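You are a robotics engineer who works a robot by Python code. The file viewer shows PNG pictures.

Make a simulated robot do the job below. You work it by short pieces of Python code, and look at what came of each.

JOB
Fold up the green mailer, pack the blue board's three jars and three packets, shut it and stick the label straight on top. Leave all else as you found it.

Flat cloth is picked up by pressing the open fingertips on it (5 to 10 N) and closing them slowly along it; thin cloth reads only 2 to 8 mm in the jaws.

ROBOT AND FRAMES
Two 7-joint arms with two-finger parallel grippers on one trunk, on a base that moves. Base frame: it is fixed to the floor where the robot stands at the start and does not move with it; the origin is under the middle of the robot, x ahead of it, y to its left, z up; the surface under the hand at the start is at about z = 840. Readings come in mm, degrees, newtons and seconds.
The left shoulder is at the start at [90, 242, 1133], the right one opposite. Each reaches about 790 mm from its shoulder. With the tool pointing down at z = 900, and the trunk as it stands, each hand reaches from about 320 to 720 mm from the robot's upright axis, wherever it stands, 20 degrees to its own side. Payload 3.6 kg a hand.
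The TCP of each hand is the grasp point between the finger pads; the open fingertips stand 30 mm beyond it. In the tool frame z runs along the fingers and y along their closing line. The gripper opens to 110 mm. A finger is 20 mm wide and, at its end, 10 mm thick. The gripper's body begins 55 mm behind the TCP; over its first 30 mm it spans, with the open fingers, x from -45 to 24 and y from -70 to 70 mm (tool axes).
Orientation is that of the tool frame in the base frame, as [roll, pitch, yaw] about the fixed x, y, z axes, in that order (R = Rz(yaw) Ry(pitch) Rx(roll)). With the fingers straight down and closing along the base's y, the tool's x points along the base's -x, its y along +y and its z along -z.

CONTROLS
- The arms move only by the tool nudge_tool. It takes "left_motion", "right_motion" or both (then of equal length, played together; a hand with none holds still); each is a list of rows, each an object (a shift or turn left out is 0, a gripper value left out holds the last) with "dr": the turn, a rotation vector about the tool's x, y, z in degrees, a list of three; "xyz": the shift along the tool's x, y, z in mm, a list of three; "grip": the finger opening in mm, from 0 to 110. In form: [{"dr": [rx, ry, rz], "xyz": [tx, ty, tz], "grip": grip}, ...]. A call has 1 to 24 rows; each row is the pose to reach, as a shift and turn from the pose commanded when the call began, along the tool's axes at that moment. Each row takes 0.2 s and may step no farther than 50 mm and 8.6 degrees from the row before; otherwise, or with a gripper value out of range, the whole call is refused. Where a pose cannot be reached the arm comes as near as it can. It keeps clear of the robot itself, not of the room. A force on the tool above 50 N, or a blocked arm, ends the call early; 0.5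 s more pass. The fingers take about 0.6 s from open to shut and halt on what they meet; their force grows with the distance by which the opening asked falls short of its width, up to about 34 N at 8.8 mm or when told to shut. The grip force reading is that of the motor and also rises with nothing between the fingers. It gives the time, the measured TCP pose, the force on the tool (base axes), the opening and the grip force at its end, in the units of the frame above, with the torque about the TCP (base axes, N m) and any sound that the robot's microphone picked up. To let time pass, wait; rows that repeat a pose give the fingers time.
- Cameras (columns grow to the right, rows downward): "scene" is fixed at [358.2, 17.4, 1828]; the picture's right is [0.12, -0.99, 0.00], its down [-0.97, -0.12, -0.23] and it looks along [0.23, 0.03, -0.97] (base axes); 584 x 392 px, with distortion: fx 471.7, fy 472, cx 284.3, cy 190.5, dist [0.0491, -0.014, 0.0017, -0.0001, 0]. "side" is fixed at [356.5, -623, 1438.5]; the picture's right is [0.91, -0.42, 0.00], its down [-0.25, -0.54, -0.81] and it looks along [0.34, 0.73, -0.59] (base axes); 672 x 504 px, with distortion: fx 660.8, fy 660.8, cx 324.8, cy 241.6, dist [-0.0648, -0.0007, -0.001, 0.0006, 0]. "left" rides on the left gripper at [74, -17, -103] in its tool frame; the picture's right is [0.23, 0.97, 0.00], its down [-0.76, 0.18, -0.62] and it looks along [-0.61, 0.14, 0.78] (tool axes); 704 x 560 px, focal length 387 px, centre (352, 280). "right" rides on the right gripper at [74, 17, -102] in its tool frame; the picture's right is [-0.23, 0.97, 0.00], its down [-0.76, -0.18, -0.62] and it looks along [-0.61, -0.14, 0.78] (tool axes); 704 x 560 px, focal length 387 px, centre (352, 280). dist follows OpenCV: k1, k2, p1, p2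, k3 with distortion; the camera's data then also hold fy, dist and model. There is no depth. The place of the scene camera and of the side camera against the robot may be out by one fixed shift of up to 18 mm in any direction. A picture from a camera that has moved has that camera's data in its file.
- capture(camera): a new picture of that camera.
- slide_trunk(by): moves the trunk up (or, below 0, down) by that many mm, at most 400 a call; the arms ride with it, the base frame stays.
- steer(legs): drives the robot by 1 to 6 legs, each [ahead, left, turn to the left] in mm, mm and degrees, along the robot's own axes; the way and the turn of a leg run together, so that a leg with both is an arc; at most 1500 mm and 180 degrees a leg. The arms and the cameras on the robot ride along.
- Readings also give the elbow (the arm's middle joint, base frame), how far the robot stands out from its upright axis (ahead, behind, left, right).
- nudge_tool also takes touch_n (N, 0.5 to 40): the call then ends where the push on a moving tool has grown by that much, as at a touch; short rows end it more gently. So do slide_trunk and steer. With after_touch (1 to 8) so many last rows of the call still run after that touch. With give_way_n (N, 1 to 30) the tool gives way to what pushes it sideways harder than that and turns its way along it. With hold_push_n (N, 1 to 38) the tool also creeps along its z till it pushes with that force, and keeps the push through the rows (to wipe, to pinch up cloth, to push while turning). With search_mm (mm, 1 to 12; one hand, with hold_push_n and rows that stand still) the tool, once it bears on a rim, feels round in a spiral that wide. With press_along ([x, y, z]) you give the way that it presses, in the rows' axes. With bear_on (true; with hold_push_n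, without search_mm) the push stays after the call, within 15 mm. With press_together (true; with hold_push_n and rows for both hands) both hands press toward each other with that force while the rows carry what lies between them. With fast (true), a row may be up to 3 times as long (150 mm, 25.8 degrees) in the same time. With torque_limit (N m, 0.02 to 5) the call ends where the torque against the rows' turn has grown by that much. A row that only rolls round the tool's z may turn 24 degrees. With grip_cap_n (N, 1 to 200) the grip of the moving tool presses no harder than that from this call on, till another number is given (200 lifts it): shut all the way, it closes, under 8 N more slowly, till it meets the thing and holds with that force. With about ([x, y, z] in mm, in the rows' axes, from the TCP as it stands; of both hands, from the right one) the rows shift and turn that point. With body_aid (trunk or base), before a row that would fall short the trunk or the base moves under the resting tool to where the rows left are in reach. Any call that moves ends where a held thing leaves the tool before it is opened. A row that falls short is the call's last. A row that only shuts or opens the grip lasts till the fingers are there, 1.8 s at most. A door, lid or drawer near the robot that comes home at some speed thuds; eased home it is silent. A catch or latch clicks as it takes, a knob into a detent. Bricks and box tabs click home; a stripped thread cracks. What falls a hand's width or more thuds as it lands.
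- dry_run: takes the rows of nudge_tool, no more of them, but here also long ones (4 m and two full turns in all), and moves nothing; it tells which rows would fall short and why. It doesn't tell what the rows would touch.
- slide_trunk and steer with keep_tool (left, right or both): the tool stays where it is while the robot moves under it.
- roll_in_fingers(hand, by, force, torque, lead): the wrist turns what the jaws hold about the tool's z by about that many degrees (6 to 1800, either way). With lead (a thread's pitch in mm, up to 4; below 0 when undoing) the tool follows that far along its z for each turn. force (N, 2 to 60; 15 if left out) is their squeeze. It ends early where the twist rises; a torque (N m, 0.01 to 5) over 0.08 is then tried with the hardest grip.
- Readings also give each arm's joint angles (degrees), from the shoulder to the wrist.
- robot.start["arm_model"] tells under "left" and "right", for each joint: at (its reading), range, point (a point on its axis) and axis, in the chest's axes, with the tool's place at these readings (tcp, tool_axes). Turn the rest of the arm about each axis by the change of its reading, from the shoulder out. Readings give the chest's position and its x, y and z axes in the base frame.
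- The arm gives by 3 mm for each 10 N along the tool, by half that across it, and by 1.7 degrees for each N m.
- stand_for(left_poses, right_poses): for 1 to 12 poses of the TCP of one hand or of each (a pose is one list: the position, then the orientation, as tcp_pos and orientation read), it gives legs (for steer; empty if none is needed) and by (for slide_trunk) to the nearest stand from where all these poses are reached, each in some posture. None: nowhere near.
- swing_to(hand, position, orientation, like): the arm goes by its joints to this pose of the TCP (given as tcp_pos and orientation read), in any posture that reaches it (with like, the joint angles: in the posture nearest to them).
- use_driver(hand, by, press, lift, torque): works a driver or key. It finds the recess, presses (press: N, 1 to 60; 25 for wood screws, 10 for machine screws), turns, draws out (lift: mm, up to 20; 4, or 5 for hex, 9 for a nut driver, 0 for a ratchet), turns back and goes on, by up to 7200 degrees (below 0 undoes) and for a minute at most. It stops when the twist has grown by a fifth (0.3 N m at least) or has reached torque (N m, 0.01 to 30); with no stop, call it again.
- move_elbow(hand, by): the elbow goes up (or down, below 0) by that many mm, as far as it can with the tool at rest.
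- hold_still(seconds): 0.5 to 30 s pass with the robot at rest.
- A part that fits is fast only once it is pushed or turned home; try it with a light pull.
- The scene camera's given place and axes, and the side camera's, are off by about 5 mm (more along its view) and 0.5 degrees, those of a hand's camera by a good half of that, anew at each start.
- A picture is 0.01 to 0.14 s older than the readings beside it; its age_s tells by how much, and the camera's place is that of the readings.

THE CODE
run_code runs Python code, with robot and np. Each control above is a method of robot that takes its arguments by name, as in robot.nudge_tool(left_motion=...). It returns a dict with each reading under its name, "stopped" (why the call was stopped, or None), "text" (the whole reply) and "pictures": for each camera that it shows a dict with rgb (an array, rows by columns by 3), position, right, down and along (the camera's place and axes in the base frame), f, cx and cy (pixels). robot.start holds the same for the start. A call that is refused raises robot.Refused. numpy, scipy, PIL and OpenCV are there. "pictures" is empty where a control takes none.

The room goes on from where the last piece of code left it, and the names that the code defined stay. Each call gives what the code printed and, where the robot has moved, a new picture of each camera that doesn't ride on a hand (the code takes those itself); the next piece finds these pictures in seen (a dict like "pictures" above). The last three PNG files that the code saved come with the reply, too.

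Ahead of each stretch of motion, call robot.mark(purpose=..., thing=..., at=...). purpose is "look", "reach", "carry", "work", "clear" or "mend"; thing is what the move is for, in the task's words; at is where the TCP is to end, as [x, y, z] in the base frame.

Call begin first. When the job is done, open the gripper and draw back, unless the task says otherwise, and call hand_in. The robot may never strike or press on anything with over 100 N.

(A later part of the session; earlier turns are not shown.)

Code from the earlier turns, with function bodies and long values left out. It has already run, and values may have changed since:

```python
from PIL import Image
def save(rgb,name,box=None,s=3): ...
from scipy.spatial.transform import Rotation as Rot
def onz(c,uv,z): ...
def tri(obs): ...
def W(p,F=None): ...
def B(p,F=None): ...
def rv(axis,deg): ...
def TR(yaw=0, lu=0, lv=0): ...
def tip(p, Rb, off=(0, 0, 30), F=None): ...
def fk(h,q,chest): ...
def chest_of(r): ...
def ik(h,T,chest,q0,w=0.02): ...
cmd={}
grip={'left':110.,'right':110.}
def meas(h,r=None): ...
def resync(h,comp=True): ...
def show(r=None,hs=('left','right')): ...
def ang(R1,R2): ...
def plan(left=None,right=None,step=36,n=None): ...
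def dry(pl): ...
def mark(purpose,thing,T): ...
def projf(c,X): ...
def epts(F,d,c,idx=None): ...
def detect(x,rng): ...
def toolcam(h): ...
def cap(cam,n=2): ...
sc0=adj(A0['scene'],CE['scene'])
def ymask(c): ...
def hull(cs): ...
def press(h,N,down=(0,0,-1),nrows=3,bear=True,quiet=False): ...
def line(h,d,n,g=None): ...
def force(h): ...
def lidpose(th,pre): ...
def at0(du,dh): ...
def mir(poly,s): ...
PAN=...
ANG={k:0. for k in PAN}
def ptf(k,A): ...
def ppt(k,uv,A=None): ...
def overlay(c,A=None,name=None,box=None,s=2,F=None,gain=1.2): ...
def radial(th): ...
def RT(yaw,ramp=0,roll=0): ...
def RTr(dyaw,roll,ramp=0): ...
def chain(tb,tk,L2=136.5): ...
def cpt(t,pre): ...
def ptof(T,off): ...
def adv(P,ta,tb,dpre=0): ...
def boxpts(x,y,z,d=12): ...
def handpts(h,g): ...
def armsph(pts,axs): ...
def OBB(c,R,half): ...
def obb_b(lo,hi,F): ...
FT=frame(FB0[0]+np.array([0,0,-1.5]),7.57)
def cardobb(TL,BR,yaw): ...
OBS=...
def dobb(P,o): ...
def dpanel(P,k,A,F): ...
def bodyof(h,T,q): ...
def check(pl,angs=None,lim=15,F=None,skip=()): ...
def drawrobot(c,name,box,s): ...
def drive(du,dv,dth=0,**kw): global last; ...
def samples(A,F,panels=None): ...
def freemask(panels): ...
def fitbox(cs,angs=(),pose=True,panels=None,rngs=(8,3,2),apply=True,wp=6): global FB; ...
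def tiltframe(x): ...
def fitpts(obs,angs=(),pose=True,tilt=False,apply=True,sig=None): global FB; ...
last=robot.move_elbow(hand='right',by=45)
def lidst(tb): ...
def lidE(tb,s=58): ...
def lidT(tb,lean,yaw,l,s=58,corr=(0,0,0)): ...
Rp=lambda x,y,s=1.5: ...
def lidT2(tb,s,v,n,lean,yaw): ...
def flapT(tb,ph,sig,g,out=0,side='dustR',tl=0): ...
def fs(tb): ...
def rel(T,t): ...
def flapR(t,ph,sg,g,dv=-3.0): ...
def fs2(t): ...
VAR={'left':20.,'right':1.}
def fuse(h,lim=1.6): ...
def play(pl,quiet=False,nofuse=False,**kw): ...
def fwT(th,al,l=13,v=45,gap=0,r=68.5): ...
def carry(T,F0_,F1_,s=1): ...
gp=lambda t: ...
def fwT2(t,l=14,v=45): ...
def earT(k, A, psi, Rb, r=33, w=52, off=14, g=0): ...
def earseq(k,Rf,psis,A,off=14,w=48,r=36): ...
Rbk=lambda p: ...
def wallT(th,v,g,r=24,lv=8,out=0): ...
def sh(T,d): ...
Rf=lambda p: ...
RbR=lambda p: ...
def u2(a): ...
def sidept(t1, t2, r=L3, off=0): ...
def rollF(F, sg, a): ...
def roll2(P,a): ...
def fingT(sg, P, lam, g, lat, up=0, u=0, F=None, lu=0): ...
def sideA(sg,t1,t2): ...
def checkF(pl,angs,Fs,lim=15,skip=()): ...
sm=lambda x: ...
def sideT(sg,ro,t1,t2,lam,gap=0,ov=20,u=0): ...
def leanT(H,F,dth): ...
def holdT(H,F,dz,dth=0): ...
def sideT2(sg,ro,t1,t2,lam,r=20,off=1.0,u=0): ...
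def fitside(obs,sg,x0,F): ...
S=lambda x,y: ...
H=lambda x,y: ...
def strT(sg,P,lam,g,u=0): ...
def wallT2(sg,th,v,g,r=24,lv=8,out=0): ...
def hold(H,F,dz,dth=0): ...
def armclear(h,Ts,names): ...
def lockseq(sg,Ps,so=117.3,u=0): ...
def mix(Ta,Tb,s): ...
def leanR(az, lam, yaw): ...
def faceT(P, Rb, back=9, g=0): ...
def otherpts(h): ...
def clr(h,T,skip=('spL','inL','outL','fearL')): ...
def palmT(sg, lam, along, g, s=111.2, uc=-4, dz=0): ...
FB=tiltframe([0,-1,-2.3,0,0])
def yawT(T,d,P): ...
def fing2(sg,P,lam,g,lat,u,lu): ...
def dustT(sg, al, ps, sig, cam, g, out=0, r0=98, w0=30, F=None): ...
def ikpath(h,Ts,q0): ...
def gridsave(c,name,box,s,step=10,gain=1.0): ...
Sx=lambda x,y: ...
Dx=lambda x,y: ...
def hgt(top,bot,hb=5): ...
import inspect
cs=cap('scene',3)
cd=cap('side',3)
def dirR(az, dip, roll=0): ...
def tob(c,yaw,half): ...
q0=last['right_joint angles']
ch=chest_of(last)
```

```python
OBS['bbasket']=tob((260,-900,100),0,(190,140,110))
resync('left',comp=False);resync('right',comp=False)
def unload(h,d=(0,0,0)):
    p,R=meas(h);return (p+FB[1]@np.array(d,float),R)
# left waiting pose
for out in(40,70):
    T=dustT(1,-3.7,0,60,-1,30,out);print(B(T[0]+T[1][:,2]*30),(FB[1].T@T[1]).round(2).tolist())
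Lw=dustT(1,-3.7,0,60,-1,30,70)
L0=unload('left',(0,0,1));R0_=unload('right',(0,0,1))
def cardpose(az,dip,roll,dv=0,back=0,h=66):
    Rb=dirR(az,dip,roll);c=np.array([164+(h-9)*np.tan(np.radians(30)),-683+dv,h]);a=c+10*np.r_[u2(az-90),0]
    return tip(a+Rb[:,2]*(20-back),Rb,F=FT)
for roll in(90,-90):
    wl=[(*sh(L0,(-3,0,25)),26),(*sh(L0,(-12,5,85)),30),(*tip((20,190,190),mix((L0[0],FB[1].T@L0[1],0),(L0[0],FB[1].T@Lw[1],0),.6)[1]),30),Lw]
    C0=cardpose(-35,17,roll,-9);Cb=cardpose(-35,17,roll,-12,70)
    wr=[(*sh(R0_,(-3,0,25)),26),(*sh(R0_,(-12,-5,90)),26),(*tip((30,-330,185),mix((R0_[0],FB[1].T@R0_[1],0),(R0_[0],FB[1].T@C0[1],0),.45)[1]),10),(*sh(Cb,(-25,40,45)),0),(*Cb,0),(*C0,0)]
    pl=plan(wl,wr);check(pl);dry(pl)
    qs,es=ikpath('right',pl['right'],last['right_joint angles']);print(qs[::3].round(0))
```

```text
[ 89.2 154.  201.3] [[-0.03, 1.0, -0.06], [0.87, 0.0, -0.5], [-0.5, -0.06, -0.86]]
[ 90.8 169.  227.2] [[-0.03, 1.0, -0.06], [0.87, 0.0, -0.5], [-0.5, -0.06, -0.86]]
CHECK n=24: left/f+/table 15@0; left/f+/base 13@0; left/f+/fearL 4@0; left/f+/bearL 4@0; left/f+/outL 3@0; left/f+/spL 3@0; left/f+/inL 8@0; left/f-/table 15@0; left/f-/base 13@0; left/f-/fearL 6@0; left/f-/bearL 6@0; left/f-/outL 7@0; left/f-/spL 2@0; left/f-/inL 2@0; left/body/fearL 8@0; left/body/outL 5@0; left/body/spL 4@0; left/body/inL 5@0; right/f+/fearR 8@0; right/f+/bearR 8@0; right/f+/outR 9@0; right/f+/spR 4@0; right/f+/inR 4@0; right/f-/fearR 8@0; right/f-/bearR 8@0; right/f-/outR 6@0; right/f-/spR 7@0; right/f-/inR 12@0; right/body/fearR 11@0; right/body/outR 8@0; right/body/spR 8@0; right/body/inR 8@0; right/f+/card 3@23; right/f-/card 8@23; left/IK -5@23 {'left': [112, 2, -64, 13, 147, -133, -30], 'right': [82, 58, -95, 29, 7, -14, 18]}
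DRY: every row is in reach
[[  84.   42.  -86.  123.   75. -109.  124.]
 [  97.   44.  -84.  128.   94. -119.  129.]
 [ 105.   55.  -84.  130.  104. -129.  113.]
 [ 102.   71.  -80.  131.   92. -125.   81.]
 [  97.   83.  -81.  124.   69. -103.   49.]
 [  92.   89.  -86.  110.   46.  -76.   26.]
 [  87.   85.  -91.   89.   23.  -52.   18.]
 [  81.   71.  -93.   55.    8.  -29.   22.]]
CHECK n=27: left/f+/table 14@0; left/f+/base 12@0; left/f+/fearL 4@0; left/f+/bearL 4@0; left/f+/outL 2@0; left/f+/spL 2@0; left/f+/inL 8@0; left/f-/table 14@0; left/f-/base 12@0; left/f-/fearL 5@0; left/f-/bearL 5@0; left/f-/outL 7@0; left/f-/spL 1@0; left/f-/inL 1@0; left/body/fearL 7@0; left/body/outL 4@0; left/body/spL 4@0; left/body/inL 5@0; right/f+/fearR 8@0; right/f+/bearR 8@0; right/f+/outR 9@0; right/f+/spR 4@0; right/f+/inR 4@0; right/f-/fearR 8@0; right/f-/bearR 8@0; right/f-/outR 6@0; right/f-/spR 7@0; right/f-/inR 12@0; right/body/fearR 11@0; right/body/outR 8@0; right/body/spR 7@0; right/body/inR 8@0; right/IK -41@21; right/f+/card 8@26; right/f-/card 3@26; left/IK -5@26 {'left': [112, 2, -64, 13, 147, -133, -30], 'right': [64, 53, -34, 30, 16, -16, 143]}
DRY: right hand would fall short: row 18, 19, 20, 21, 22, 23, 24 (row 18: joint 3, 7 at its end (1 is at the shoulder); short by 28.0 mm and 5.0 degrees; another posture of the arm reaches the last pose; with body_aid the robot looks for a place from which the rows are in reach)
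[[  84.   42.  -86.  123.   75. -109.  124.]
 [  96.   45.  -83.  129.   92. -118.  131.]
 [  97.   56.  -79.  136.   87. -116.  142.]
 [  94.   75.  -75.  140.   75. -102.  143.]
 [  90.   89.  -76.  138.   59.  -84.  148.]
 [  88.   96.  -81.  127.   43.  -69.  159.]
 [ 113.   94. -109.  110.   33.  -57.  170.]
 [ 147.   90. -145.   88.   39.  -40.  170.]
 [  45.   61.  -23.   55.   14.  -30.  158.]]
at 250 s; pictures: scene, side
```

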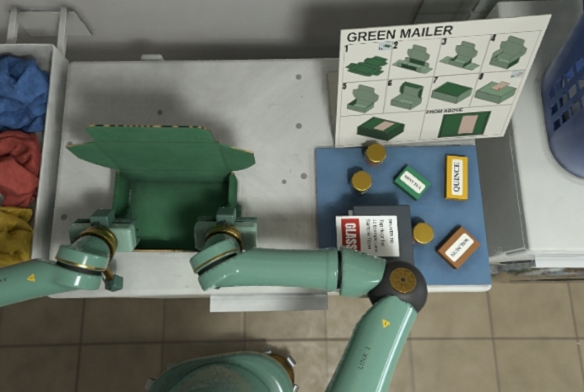

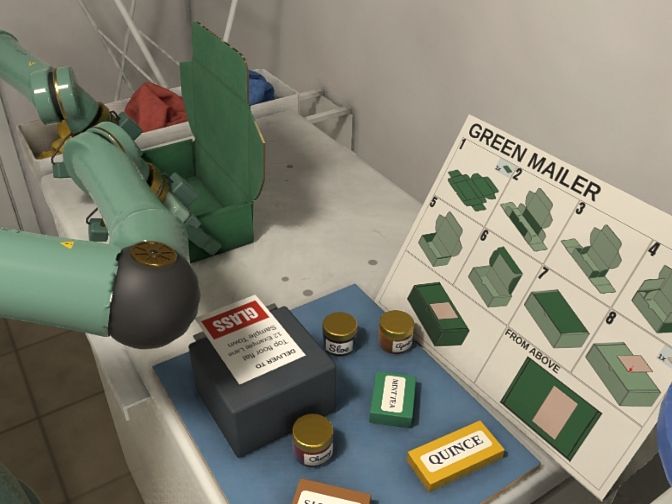

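```python
for h,d in(('left',(-1.7,3.7,5.4)),('right',(-0.1,0.6,11.5))):
    p,R=meas(h);cmd[h]=(p-FB[1]@np.array(d),FB[1]@TR(0,-36,0));print(h,ang(R,cmd[h][1]))
L0=(meas('left')[0],cmd['left'][1]);R0_=(meas('right')[0],cmd['right'][1])
wl=[(*sh(L0,(0,0,2)),16),(*sh(L0,(-1,0,8)),26),(*sh(L0,(-4,0,35)),28),(*sh(L0,(-12,3,88)),30)]
wr=[(*sh(R0_,(0,0,2)),16),(*sh(R0_,(-1,0,8)),26),(*sh(R0_,(-4,0,35)),28),(*sh(R0_,(-12,-3,88)),28)]
pl={'left':wl[:2]+[(*sh(L0,(-2,0,18)),28),wl[2],(*sh(L0,(-8,1,62)),30),wl[3]],'right':wr[:2]+[(*sh(R0_,(-2,0,18)),28),wr[2],(*sh(R0_,(-8,-1,62)),28),wr[3]]}
mark('clear','green mailer',pl['right'][-1])
VAR['left']=VAR['right']=20.
play(pl,grip_cap_n=16)
cs=cap('scene',2);cd=cap('side',2);cl=cap('left');cr=cap('right')
fitbox([cs,cd,cl,cr],angs=('back','lid','front','dustL','dustR','tuck'))
overlay(cs,name='a.png',box=(40,100,300,290),s=4);overlay(cl,name='b.png',s=1.5);overlay(cr,name='c.png',s=1.5)
```

```text
left 0.7084046326628093
right 0.46395205763094144
t 252.5 stopped: None
   left tip [  0.1 114.9  99.5] z [0.58, 0.0, -0.81] F [-0.4  0.8  0.7] w 30.3 gf 0.1 q [100, 28, -88, 115, 85, -102, 111] dcmd [ 2.8 -0.5 -1.1]
   right tip [   3.1 -115.7   98.3] z [0.59, -0.0, -0.81] F [-0.5  0.7  0.1] w 28.4 gf 0.0 q [94, 43, -83, 128, 91, -119, 130] dcmd [-0.   0.7 -3.3]
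   >> left joints allow a turn about the tool's z of: [280.0, -60.0] | right joints allow a turn about the tool's z of: [40.0, -300.0] | stops so far: 1, the hardest at 76 N
fit [72, 75, 18, 7] d [-2.   0.5 -0.1] centre [0.5 4.3] yaw -1.63 {'back': np.float64(82.3), 'lid': np.float64(4.4), 'front': np.float64(66.3), 'dustL': np.float64(0.1), 'dustR': np.float64(6.2), 'tuck': np.float64(-1.3)} rms 0.69
at 253 s; pictures: scene, side, a.png, b.png, c.png
```

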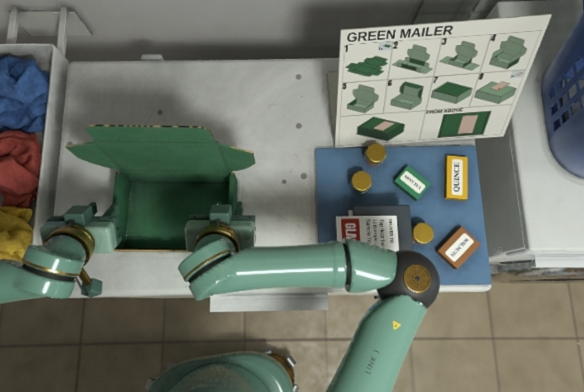

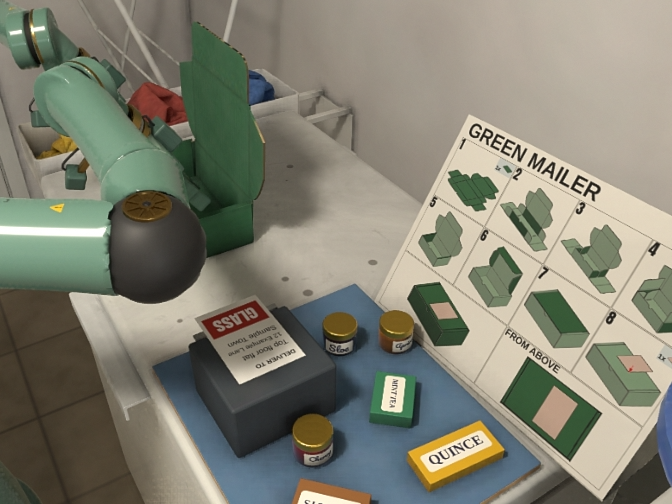

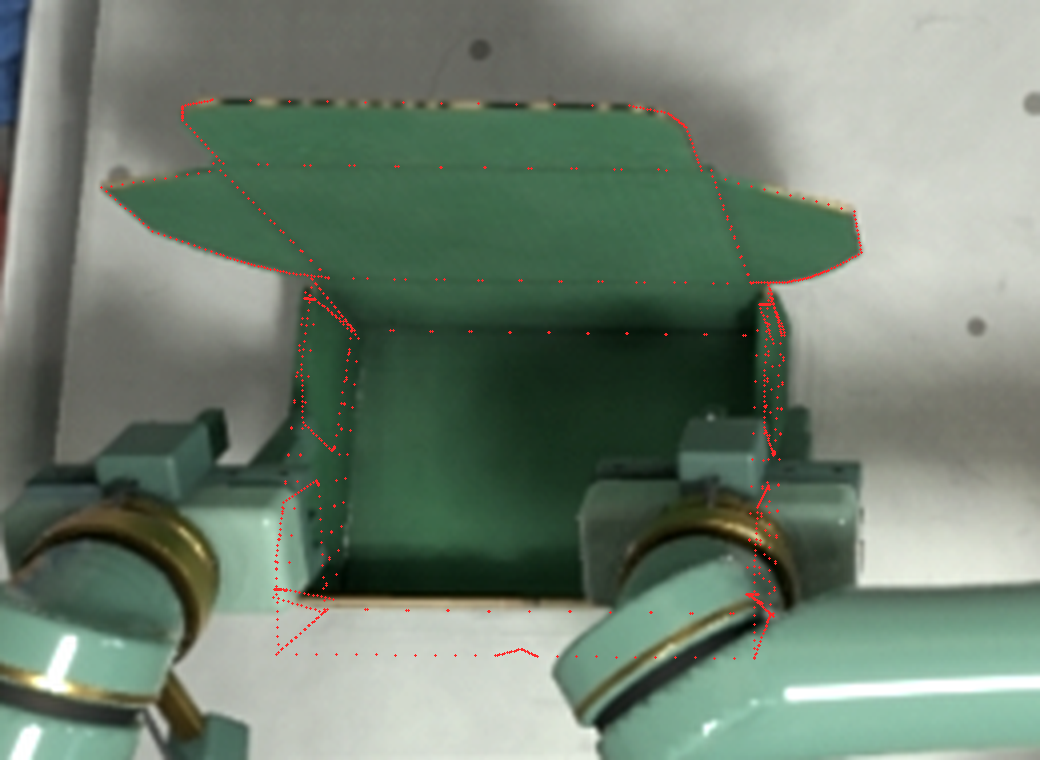

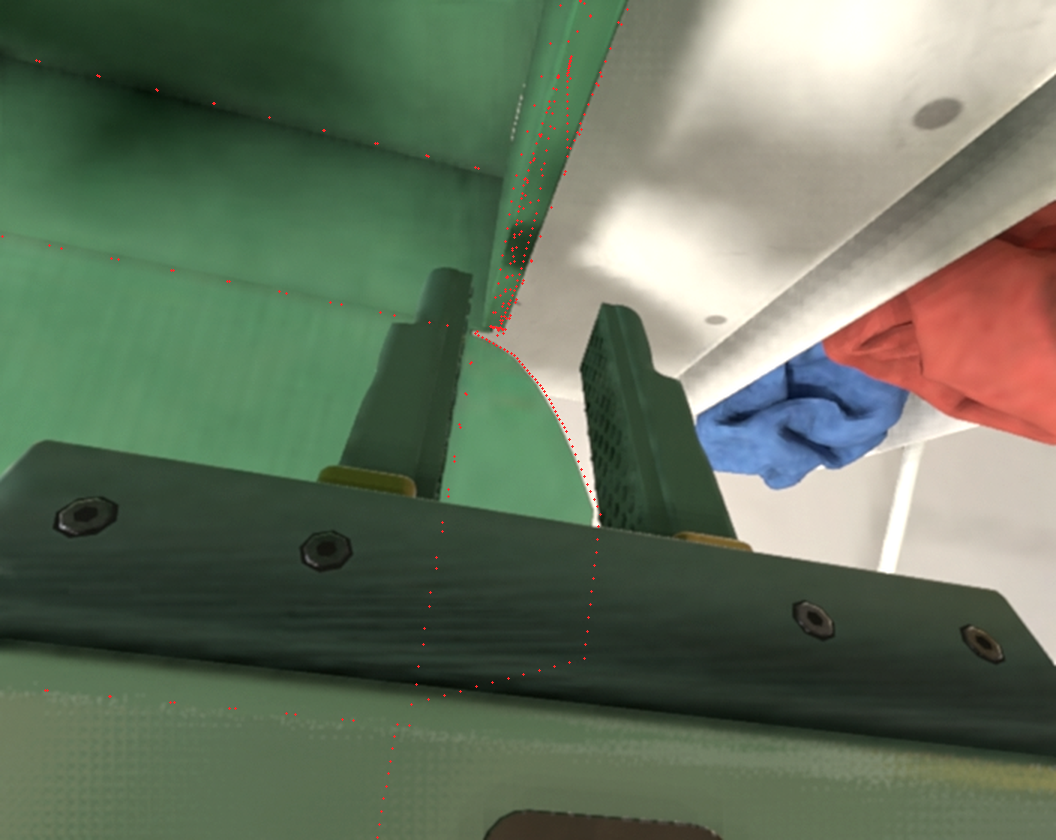

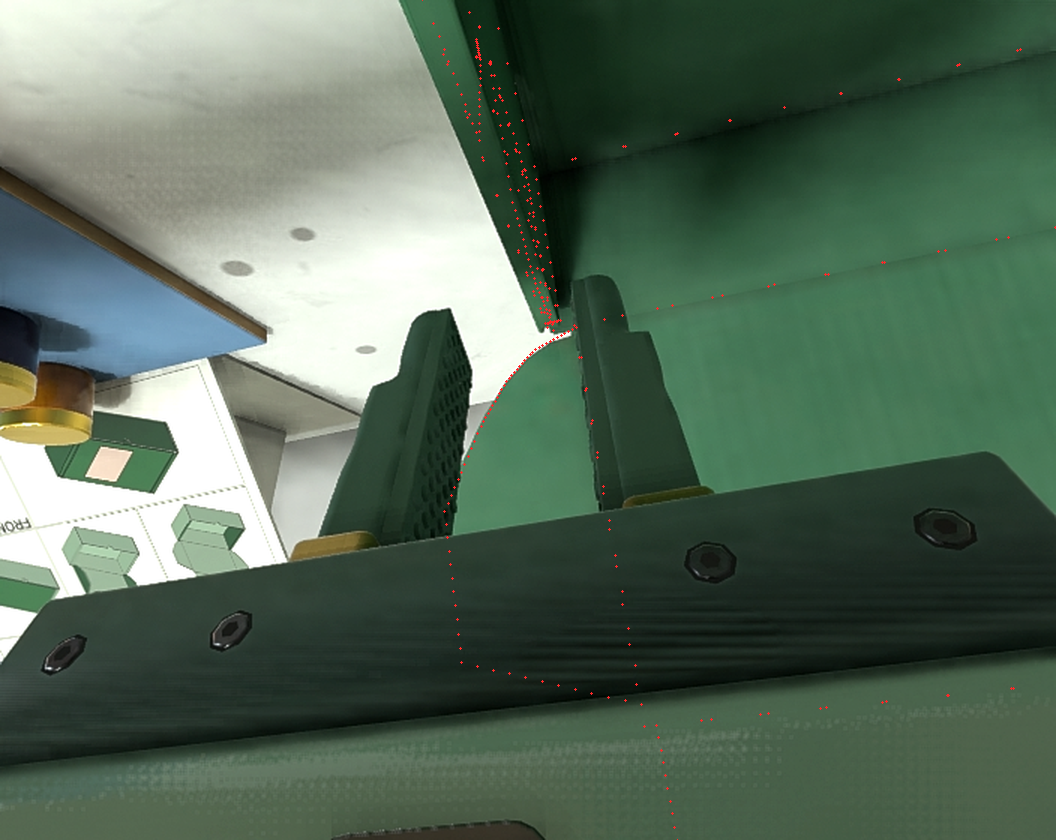

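```python
ANG['front']=87.5
Lw=(*tip((35,195,215),TR(-90,-15,25)),30)
C0=cardpose(-35,17,90,-10);Cb=cardpose(-35,17,90,-13,70)
Rb0=FB[1].T@cmd['right'][1]
def mixR(Ra,Rb,s): return Ra@Rot.from_rotvec(s*Rot.from_matrix(Ra.T@Rb).as_rotvec()).as_matrix()
wr=[(*tip((0,-160,135),mixR(Rb0,FB[1].T@C0[1],.1)),24),(*tip((35,-340,185),mixR(Rb0,FB[1].T@C0[1],.45)),12),(*sh(Cb,(-25,40,42)),0),(*Cb,0),(*C0,0)]
wl=[(*tip((5,145,150),mixR(TR(0,-36,0),TR(-90,-15,25),.3)),30),Lw]
pl=plan(wl,wr);check(pl,lim=30);dry(pl);armclear('right',pl['right'],['stand','label','card','table'])
print([B(T[0],FT).round(0).tolist() for T in pl['right']])
```

```text
CHECK n=22: left/f-/outL 29@0; left/f-/spL 27@0; left/f-/inL 27@0; right/f+/outR 29@0; right/f+/spR 29@0; right/f+/inR 29@0; right/body/quince 16@19; right/f+/card 4@21; right/f-/card 8@21; right/body/board 25@21; right/body/card 16@21; right/body/table 30@21 {'left': [101, 36, -65, 84, 129, -105, -13], 'right': [81, 59, -94, 31, 7, -14, 17]}
DRY: every row is in reach
right ['stand', 'label', 'card', 'table'] [51 66 76 58] end [55, 71, 76, 58] elbow [-208.7 -462.   214.3]
[[-17.0, -119.0, 131.0], [-20.0, -136.0, 148.0], [-23.0, -164.0, 164.0], [-22.0, -195.0, 177.0], [-17.0, -228.0, 189.0], [-9.0, -262.0, 198.0], [-1.0, -296.0, 203.0], [7.0, -329.0, 205.0], [15.0, -362.0, 204.0], [24.0, -396.0, 200.0], [34.0, -430.0, 195.0], [44.0, -463.0, 188.0], [55.0, -497.0, 179.0], [67.0, -529.0, 170.0], [78.0, -560.0, 158.0], [90.0, -589.0, 146.0], [103.0, -615.0, 134.0], [114.0, -639.0, 113.0], [128.0, -660.0, 90.0], [152.0, -679.0, 77.0], [173.0, -691.0, 70.0], [183.0, -696.0, 69.0]]
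at 253 s; pictures: scene, side
```

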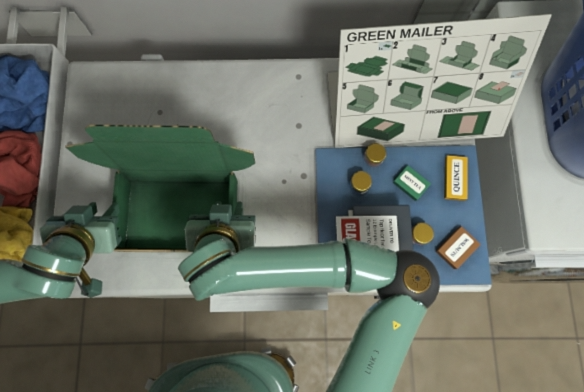

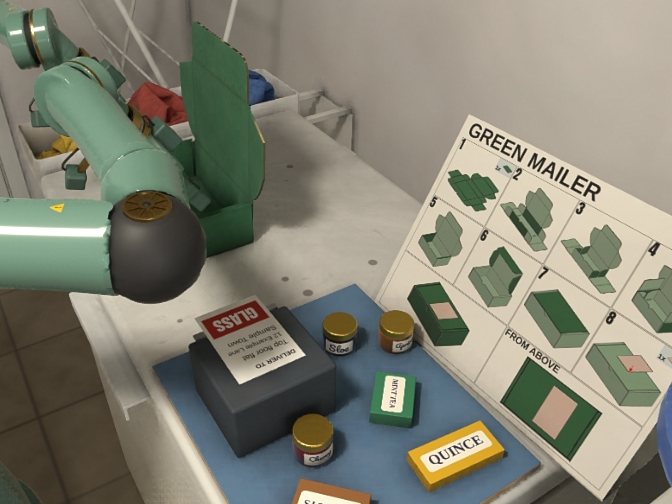

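```python
C1=cardpose(-35,17,90,-13,28)
wr=[(*tip((0,-160,135),mixR(Rb0,FB[1].T@C0[1],.1)),24),(*tip((35,-340,185),mixR(Rb0,FB[1].T@C0[1],.45)),12),(*sh(Cb,(-25,40,45)),0),(*sh(Cb,(0,0,6)),0),(*sh(C1,(0,0,3)),0)]
pl=plan(wl,wr);mark('mend','instruction card',pl['right'][-1]);play(pl)
cs=cap('scene',2);cd=cap('side',2);cr=cap('right')
drawrobot(cs,'a.png',(330,0,584,260),4);drawrobot(cd,'b.png',(330,200,672,504),3);save(cr['rgb'],'c.png',s=1.5)
```

```text
t 257.9 stopped: None
   left tip [ 34.4 196.5 215.2] z [0.26, -0.41, -0.87] F [-0.2  0.6  0.6] w 30.3 gf 0.0 q [101, 36, -66, 85, 130, -104, -13] dcmd [-0.5  1.6  0.2]
   right tip [ 205.4 -699.    70.5] z [0.8, -0.52, -0.3] F [ 0.2  1.  -0.3] w 0.0 gf 24.6 q [79, 68, -88, 49, 10, -25, 16] dcmd [ 1.  -0.5 -0.7]
   >> left joints allow a turn about the tool's z of: [190.0, -220.0] | right joints allow a turn about the tool's z of: [360.0, -230.0] | stops so far: 1, the hardest at 76 N
at 258 s; pictures: scene, side, a.png, b.png, c.png
```

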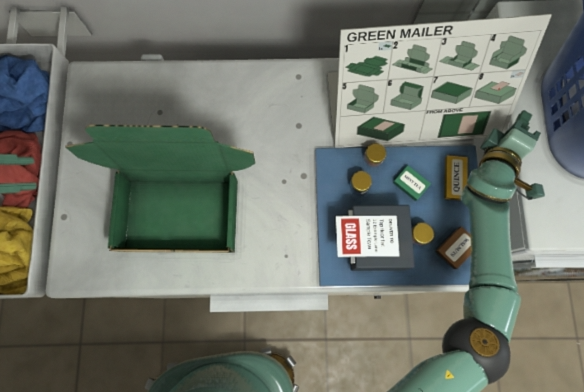

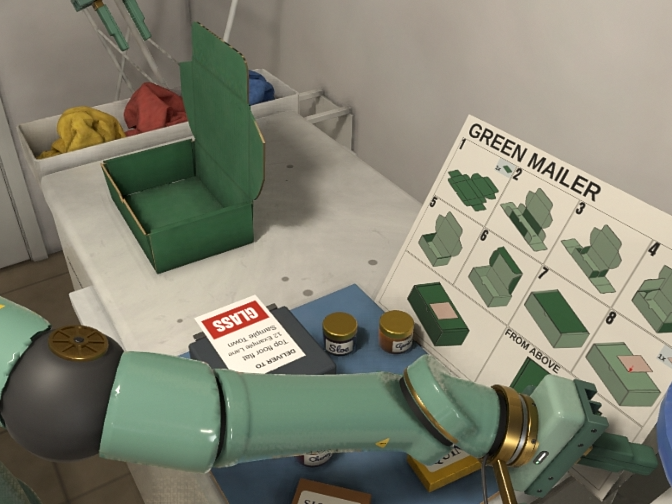

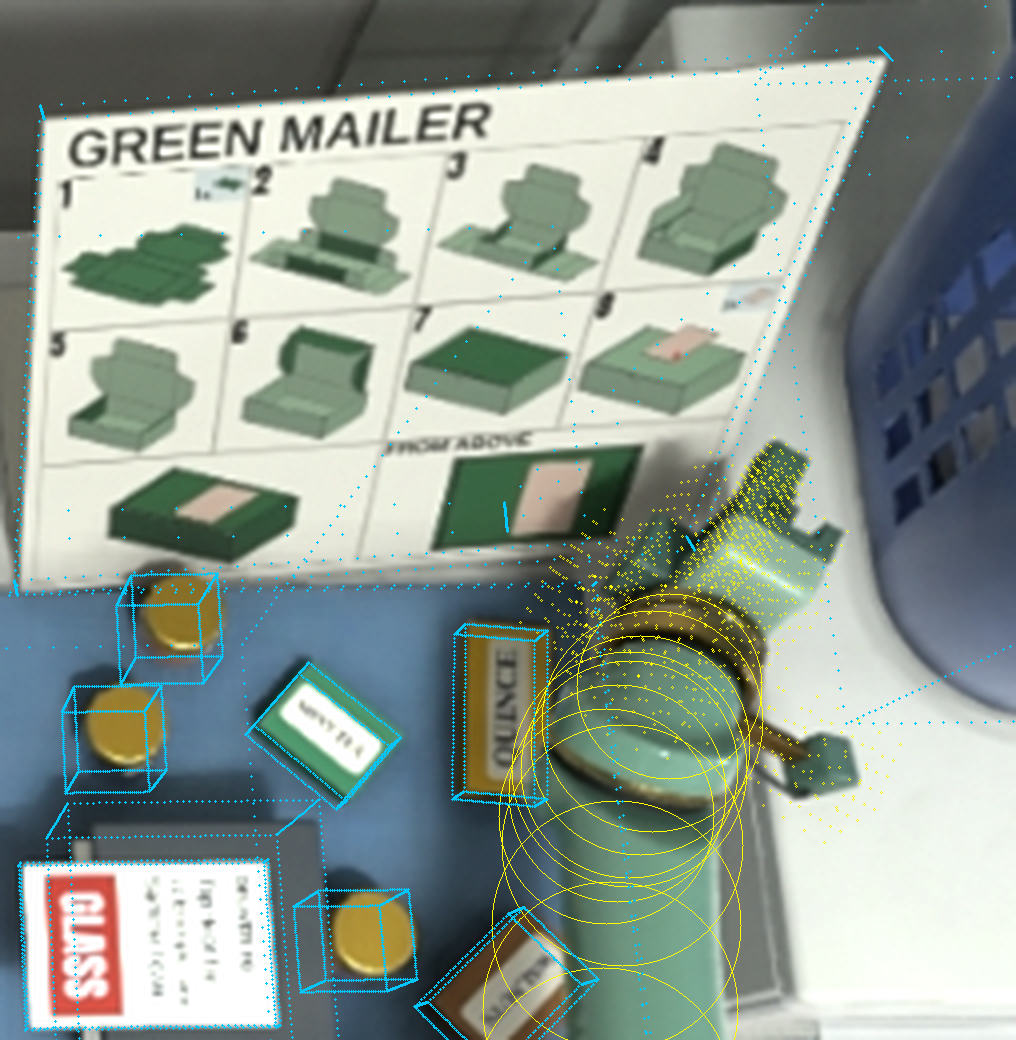

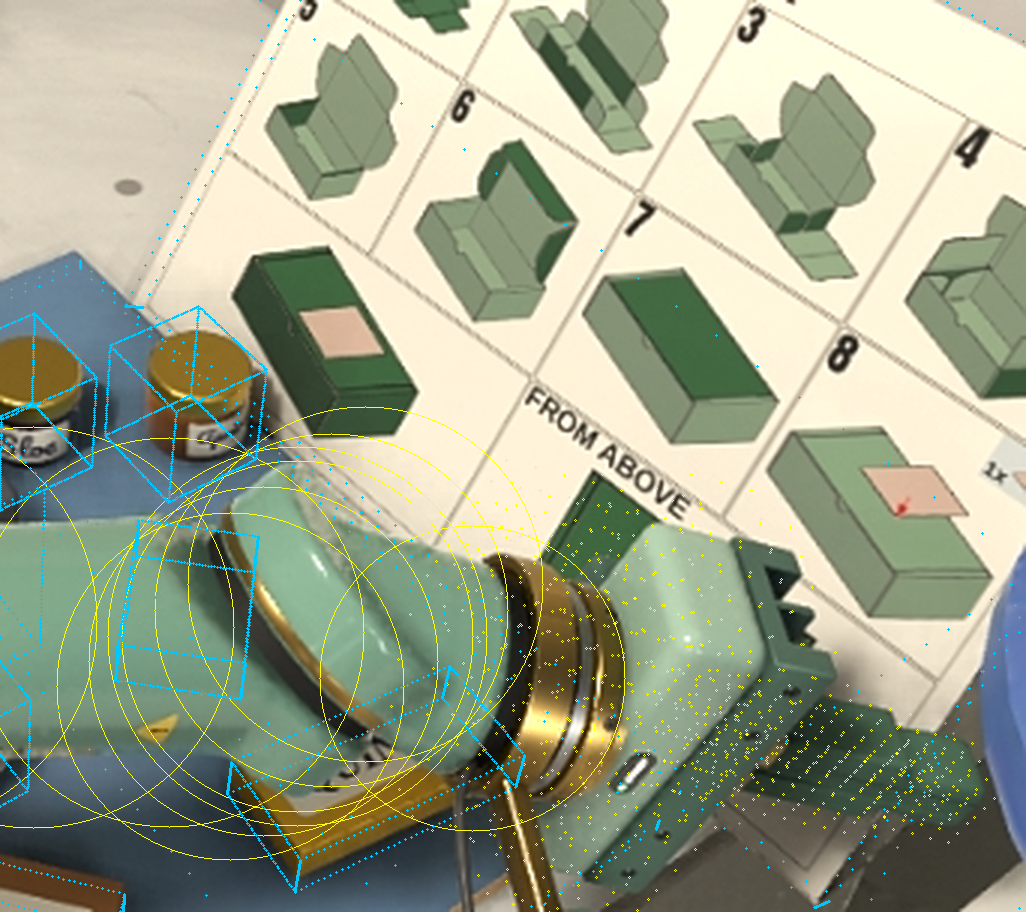

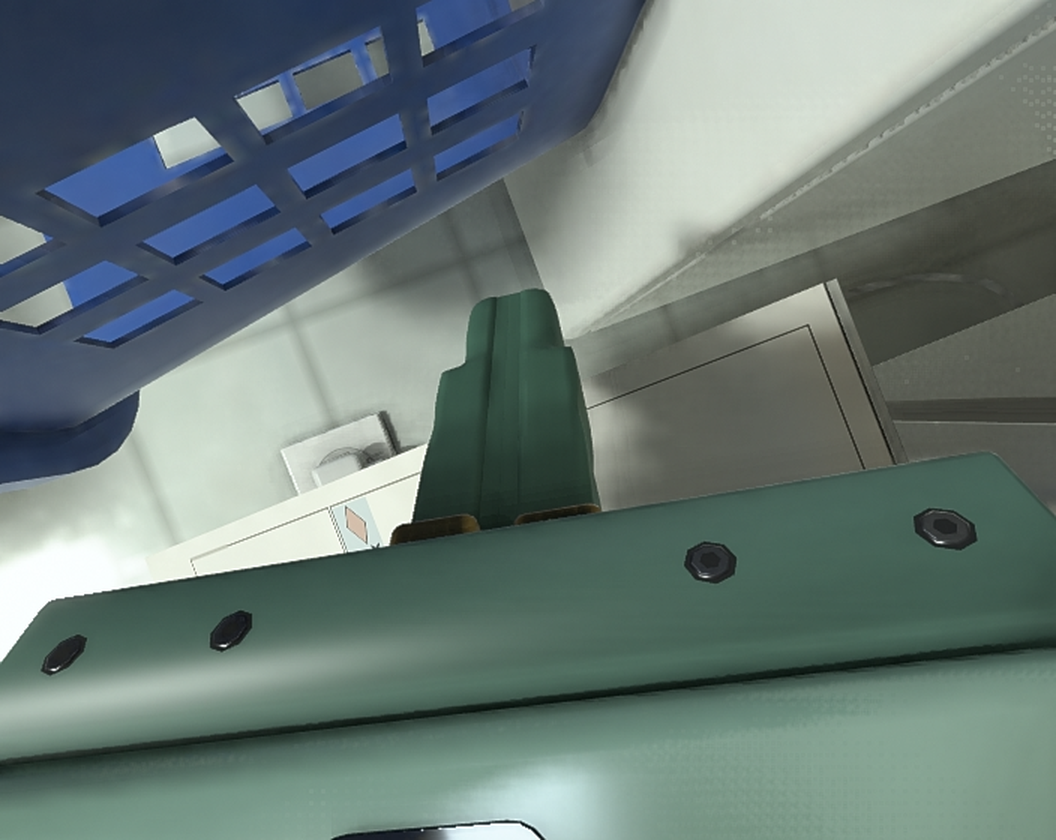

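```python
Pp=[cardpose(-35,17,90,dv,bk,68) for dv,bk in((-12,16),(-10,4),(-4,0),(5,0),(16,0),(28,0),(40,0),(49,0),(53,0))]
pl={'right':[(*T,0) for T in Pp]}
check(pl,lim=20,skip=('card',))
mark('mend','instruction card',Pp[-1]);play(pl,nofuse=True)
cs=cap('scene',2);cd=cap('side',2)
im=np.hstack([np.array(Image.fromarray(c['rgb']).crop((290,0,584,200)).resize((735,500),Image.LANCZOS)) for c in(sc0,cs)]);Image.fromarray(im).save('a.png')
gridsave(cs,'b.png',(290,0,584,200),4,20)
```

```text
CHECK n=9: right/body/quince 11@8 {'right': [79, 64, -87, 54, 11, -35, 19]}
t 260.1 stopped: None
   left tip [ 34.3 196.5 215.4] z [0.26, -0.41, -0.87] F [ 0.3 -0.4 -1. ] w 30.3 gf 0.0 q [101, 36, -66, 85, 130, -104, -13] dcmd [-0.4  0.8  0.3]
   right tip [ 225.4 -648.1   60.5] z [0.8, -0.53, -0.3] F [-0.5 -0.6  1.3] w 0.0 gf 24.6 q [78, 65, -85, 55, 12, -35, 18] dcmd [-0.6 -0.8 -1.5]
   >> right joints allow a turn about the tool's z of: [360.0, -220.0] | stops so far: 1, the hardest at 76 N
at 260 s; pictures: scene, side, a.png, b.png
```

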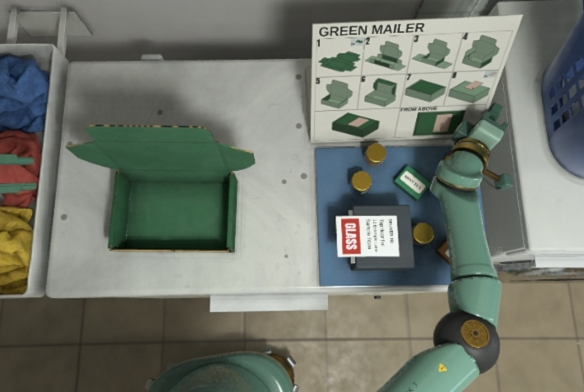

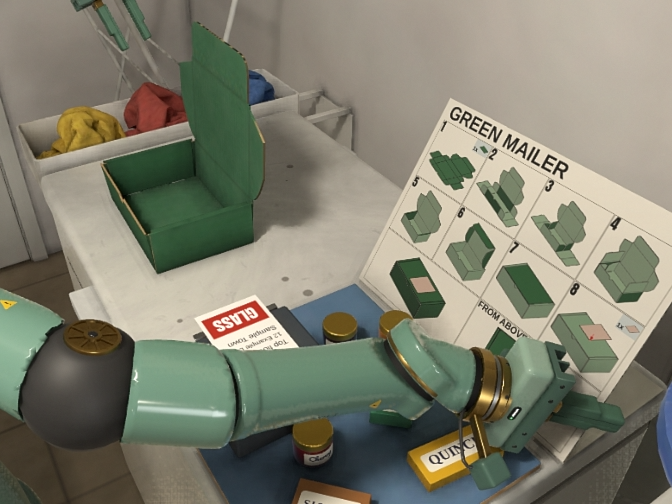

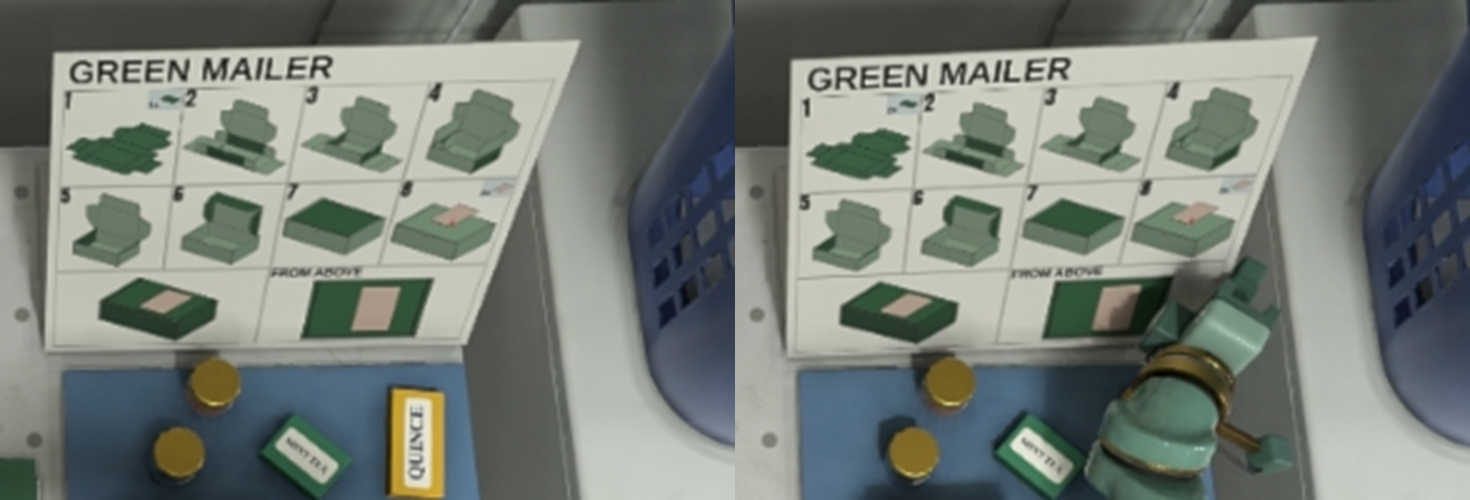

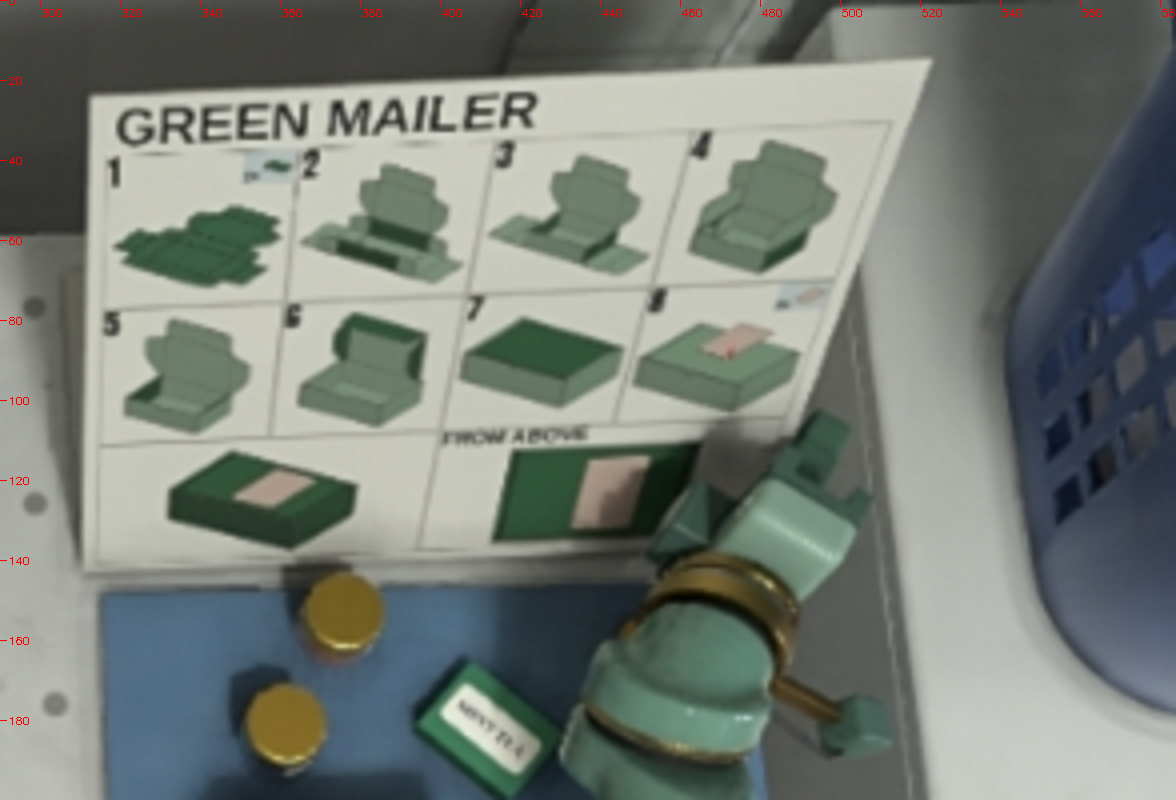

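```python
TLn=onz(cs,(312.5,24),FT[0][2]+240);BRn=W((165,-630,9),FT);print(B(TLn,FT));OBS['card']=cardobb(TLn,BRn,1.1)
fitbox([cs,cd],angs=('back','lid','front','dustL','dustR','tuck'))
overlay(cs,name='a.png',box=(50,105,290,280),s=4);overlay(cd,name='b.png',box=(80,10,300,290),s=3.5)
IT={'quince':dict(c=(71.1,-570.3),yaw=-6,w=42,H=17),'mint':dict(c=(61.2,-477.7),yaw=-42.7,w=60,H=18.5),'walnuts':dict(c=(-73.4,-558.1),yaw=-48,w=49,H=21),
    'sloe':dict(c=(61,-371),w=41.5,H=38.5),'apricot':dict(c=(120,-403.5),w=41.5,H=38.5),'cherry':dict(c=(-46,-485),w=41.5,H=38.5)}
for j in('sloe','apricot','cherry'): OBS[j]=tob((*IT[j]['c'],26),0,(20,20,20))
def gripR(yaw,lam): return rv([0,0,1],yaw)@TR(0,-lam,0)   # leans toward its camera side by lam, closing line level
Gq=tip((*IT['quince']['c'],12),gripR(-6,14),F=FT)
T0=cmd['right'];Rb0=FB[1].T@T0[1];Rg=FB[1].T@Gq[1]
z=T0[1][:,2];zb=FB[1].T@z
wr=[(*sh(T0,-zb*18+[0,-6,3]),0),(*tip((165,-628,90),mixR(Rb0,Rg,.22)),15),(*tip((112,-590,100),mixR(Rb0,Rg,.7)),50),(*sh(Gq,(-6,0,52)),62)]
pl=plan(right=wr);check(pl,lim=30);dry(pl);armclear('right',pl['right'],['stand','label','card','table'])
print(ikpath('right',pl['right'],last['right_joint angles'])[0].round(0))
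```

```text
[ 293.3 -267.3  240. ]
fit [76, 83] d [-3.5  1.5 -0.4] centre [-3.   5.9] yaw -2.0 {'back': np.float64(79.4), 'lid': np.float64(7.2), 'front': np.float64(73.3), 'dustL': np.float64(0.7), 'dustR': np.float64(4.2), 'tuck': np.float64(-1.9)} rms 0.72
CHECK n=16: right/f+/card 2@0; right/f-/card 5@0; right/body/card 30@0; right/body/quince 13@0; right/arm/stand 24@0; right/arm/cherry 29@0 {'right': [90, 75, -76, 64, 113, -93, 30]}
DRY: every row is in reach
right ['stand', 'label', 'card', 'table'] [23 47 89 66] end [134, 154, 182, 180] elbow [-272.5 -513.2  268.8]
[[ 78.  67. -85.  59.  12. -37.  18.]
 [ 79.  71. -85.  67.  19. -43.  17.]
 [ 81.  75. -84.  74.  30. -49.  15.]
 [ 82.  77. -83.  78.  40. -55.  14.]
 [ 84.  78. -82.  81.  49. -61.  14.]
 [ 85.  79. -81.  82.  57. -66.  15.]
 [ 87.  79. -80.  82.  65. -71.  16.]
 [ 88.  79. -79.  81.  72. -76.  18.]
 [ 90.  78. -78.  80.  79. -80.  20.]
 [ 91.  78. -77.  78.  85. -84.  22.]
 [ 92.  77. -76.  76.  92. -88.  24.]
 [ 92.  77. -76.  73.  97. -90.  26.]
 [ 92.  76. -76.  71. 103. -92.  28.]
 [ 91.  76. -76.  67. 108. -93.  29.]
 [ 91.  75. -76.  65. 112. -93.  29.]
 [ 90.  75. -76.  64. 113. -93.  30.]]
at 260 s; pictures: scene, side, a.png, b.png
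```

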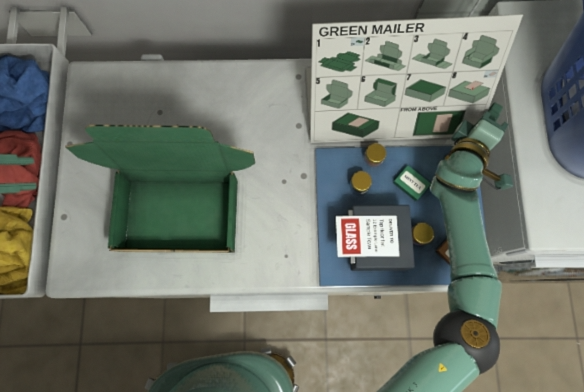

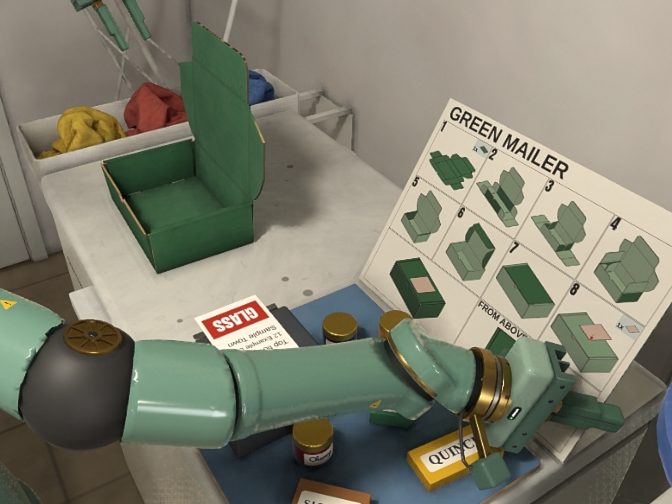

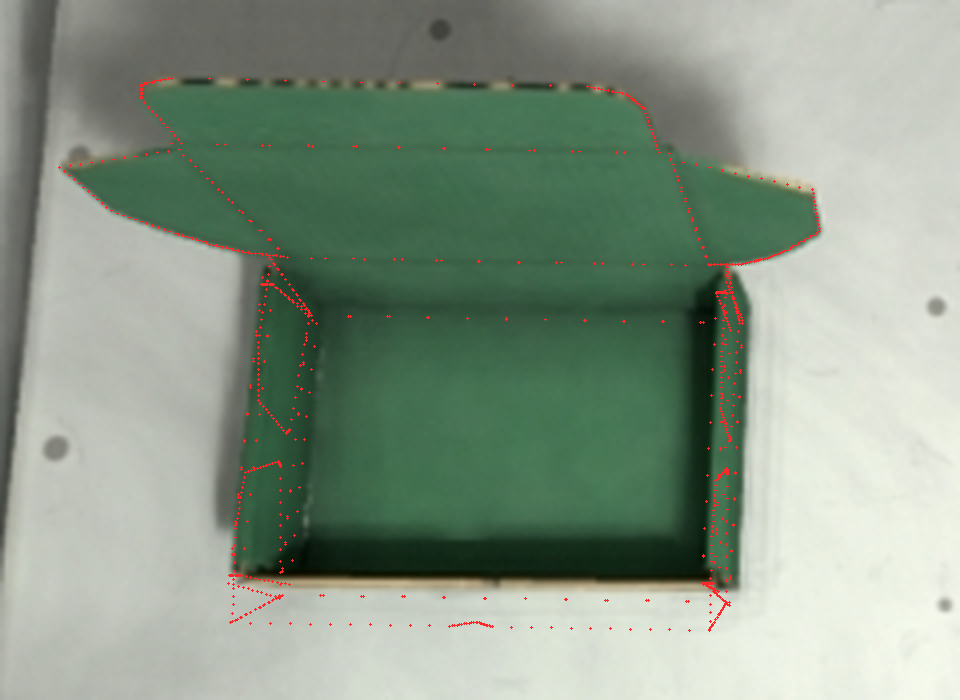

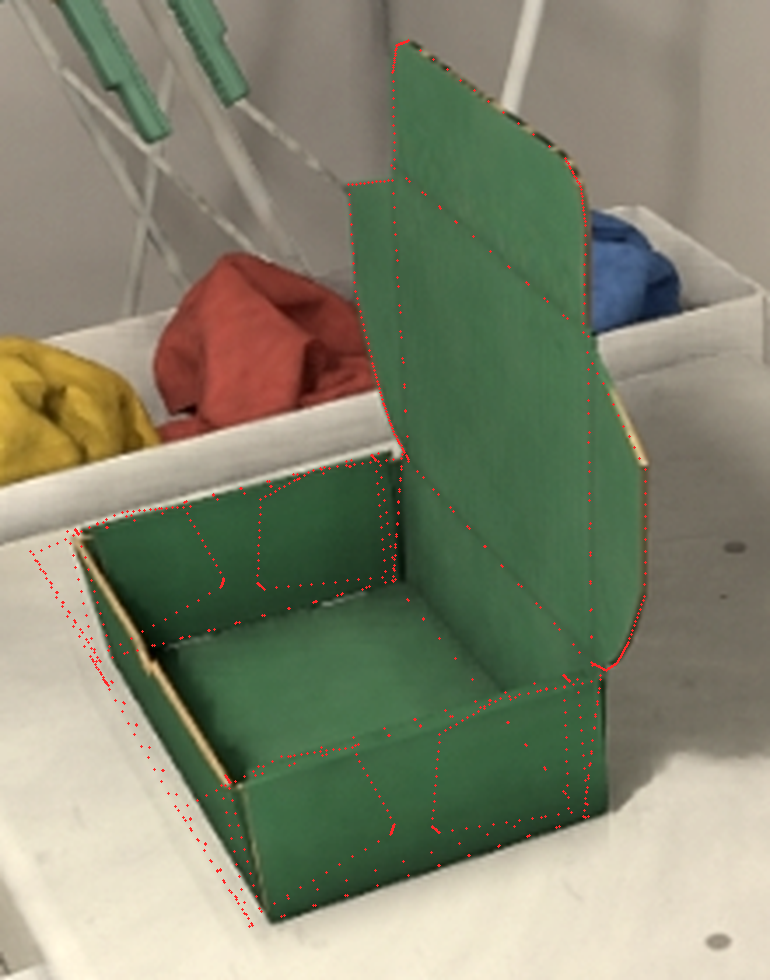

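```python
FB=tiltframe([2.5,3.7,-1.48,0,0]);ANG.update(front=87.5,back=84.0,lid=2.3,dustL=0,dustR=6,tuck=0)
fitbox([cs,cd],angs=('back','lid','dustL','dustR','tuck'),pose=False,panels=['lid','tuck','dustL','dustR'])
overlay(cs,name='a.png',box=(50,105,290,280),s=4);overlay(cd,name='b.png',box=(80,10,300,290),s=3.5)
for k in PAN: print(k,PAN[k][:3],np.round(PAN[k][3],1).tolist())
```

```text
fit [63, 68] d [-0.  0. -0.] centre [2.5 3.7] yaw -1.48 {'back': np.float64(84.0), 'lid': np.float64(2.7), 'dustL': np.float64(-0.1), 'dustR': np.float64(6.8), 'tuck': np.float64(-1.3)} rms 0.65
base (None, None, None) [[-73.5, -114.5], [73.5, -114.5], [73.5, 114.5], [-73.5, 114.5]]
front ('base', (-73.5, 0), (0, 1, 0)) [[-73.5, -113.0], [-142.0, -113.0], [-142.0, -10.0], [-132.0, 0.0], [-142.0, 10.0], [-142.0, 113.0], [-73.5, 113.0]]
back ('base', (73.5, 0), (0, -1, 0)) [[73.5, -113.0], [142.0, -113.0], [142.0, 113.0], [73.5, 113.0]]
lid ('back', (142, 0), (0, -1, 0)) [[142.0, -104.5], [287.5, -104.5], [287.5, 104.5], [142.0, 104.5]]
tuck ('lid', (287.5, 0), (0, -1, 0)) [[287.5, -100.3], [330.0, -100.3], [343.0, -95.0], [349.0, -81.0], [349.0, 81.0], [343.0, 95.0], [330.0, 100.3], [287.5, 100.3]]
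fearL ('front', (0, 113), (1, 0, 0)) [[-76.5, 113.0], [-139.8, 113.0], [-137.0, 157.0], [-124.0, 182.3], [-80.0, 182.3], [-76.5, 179.0]]
bearL ('back', (0, 113), (1, 0, 0)) [[76.5, 113.0], [139.8, 113.0], [137.0, 157.0], [124.0, 182.3], [80.0, 182.3], [76.5, 179.0]]
dustL ('lid', (0, 104), (1, 0, 0)) [[143.0, 104.0], [280.7, 104.0], [259.2, 163.6], [206.0, 163.6], [176.0, 146.0], [160.0, 134.0], [149.0, 121.0]]
outL ('base', (0, 114.5), (1, 0, 0)) [[-75.0, 114.5], [75.0, 114.5], [75.0, 184.3], [-75.0, 184.3]]
spL ('outL', (0, 184.3), (1, 0, 0)) [[-71.5, 184.3], [71.5, 184.3], [71.5, 189.8], [-71.5, 189.8]]
inL ('spL', (0, 189.8), (1, 0, 0)) [[-71.4, 189.8], [71.4, 189.8], [68.5, 256.5], [-68.5, 256.5]]
fearR ('front', (0, -113), (-1, 0, 0)) [[-76.5, -113.0], [-139.8, -113.0], [-137.0, -157.0], [-124.0, -182.3], [-80.0, -182.3], [-76.5, -179.0]]
bearR ('back', (0, -113), (-1, 0, 0)) [[76.5, -113.0], [139.8, -113.0], [137.0, -157.0], [124.0, -182.3], [80.0, -182.3], [76.5, -179.0]]
dustR ('lid', (0, -104), (-1, 0, 0)) [[143.0, -104.0], [280.7, -104.0], [259.2, -163.6], [206.0, -163.6], [176.0, -146.0], [160.0, -134.0], [149.0, -121.0]]
outR ('base', (0, -114.5), (-1, 0, 0)) [[-75.0, -114.5], [75.0, -114.5], [75.0, -184.3], [-75.0, -184.3]]
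spR ('outR', (0, -184.3), (-1, 0, 0)) [[-71.5, -184.3], [71.5, -184.3], [71.5, -189.8], [-71.5, -189.8]]
inR ('spR', (0, -189.8), (-1, 0, 0)) [[-71.4, -189.8], [71.4, -189.8], [68.5, -256.5], [-68.5, -256.5]]
at 260 s; pictures: a.png, b.png
```

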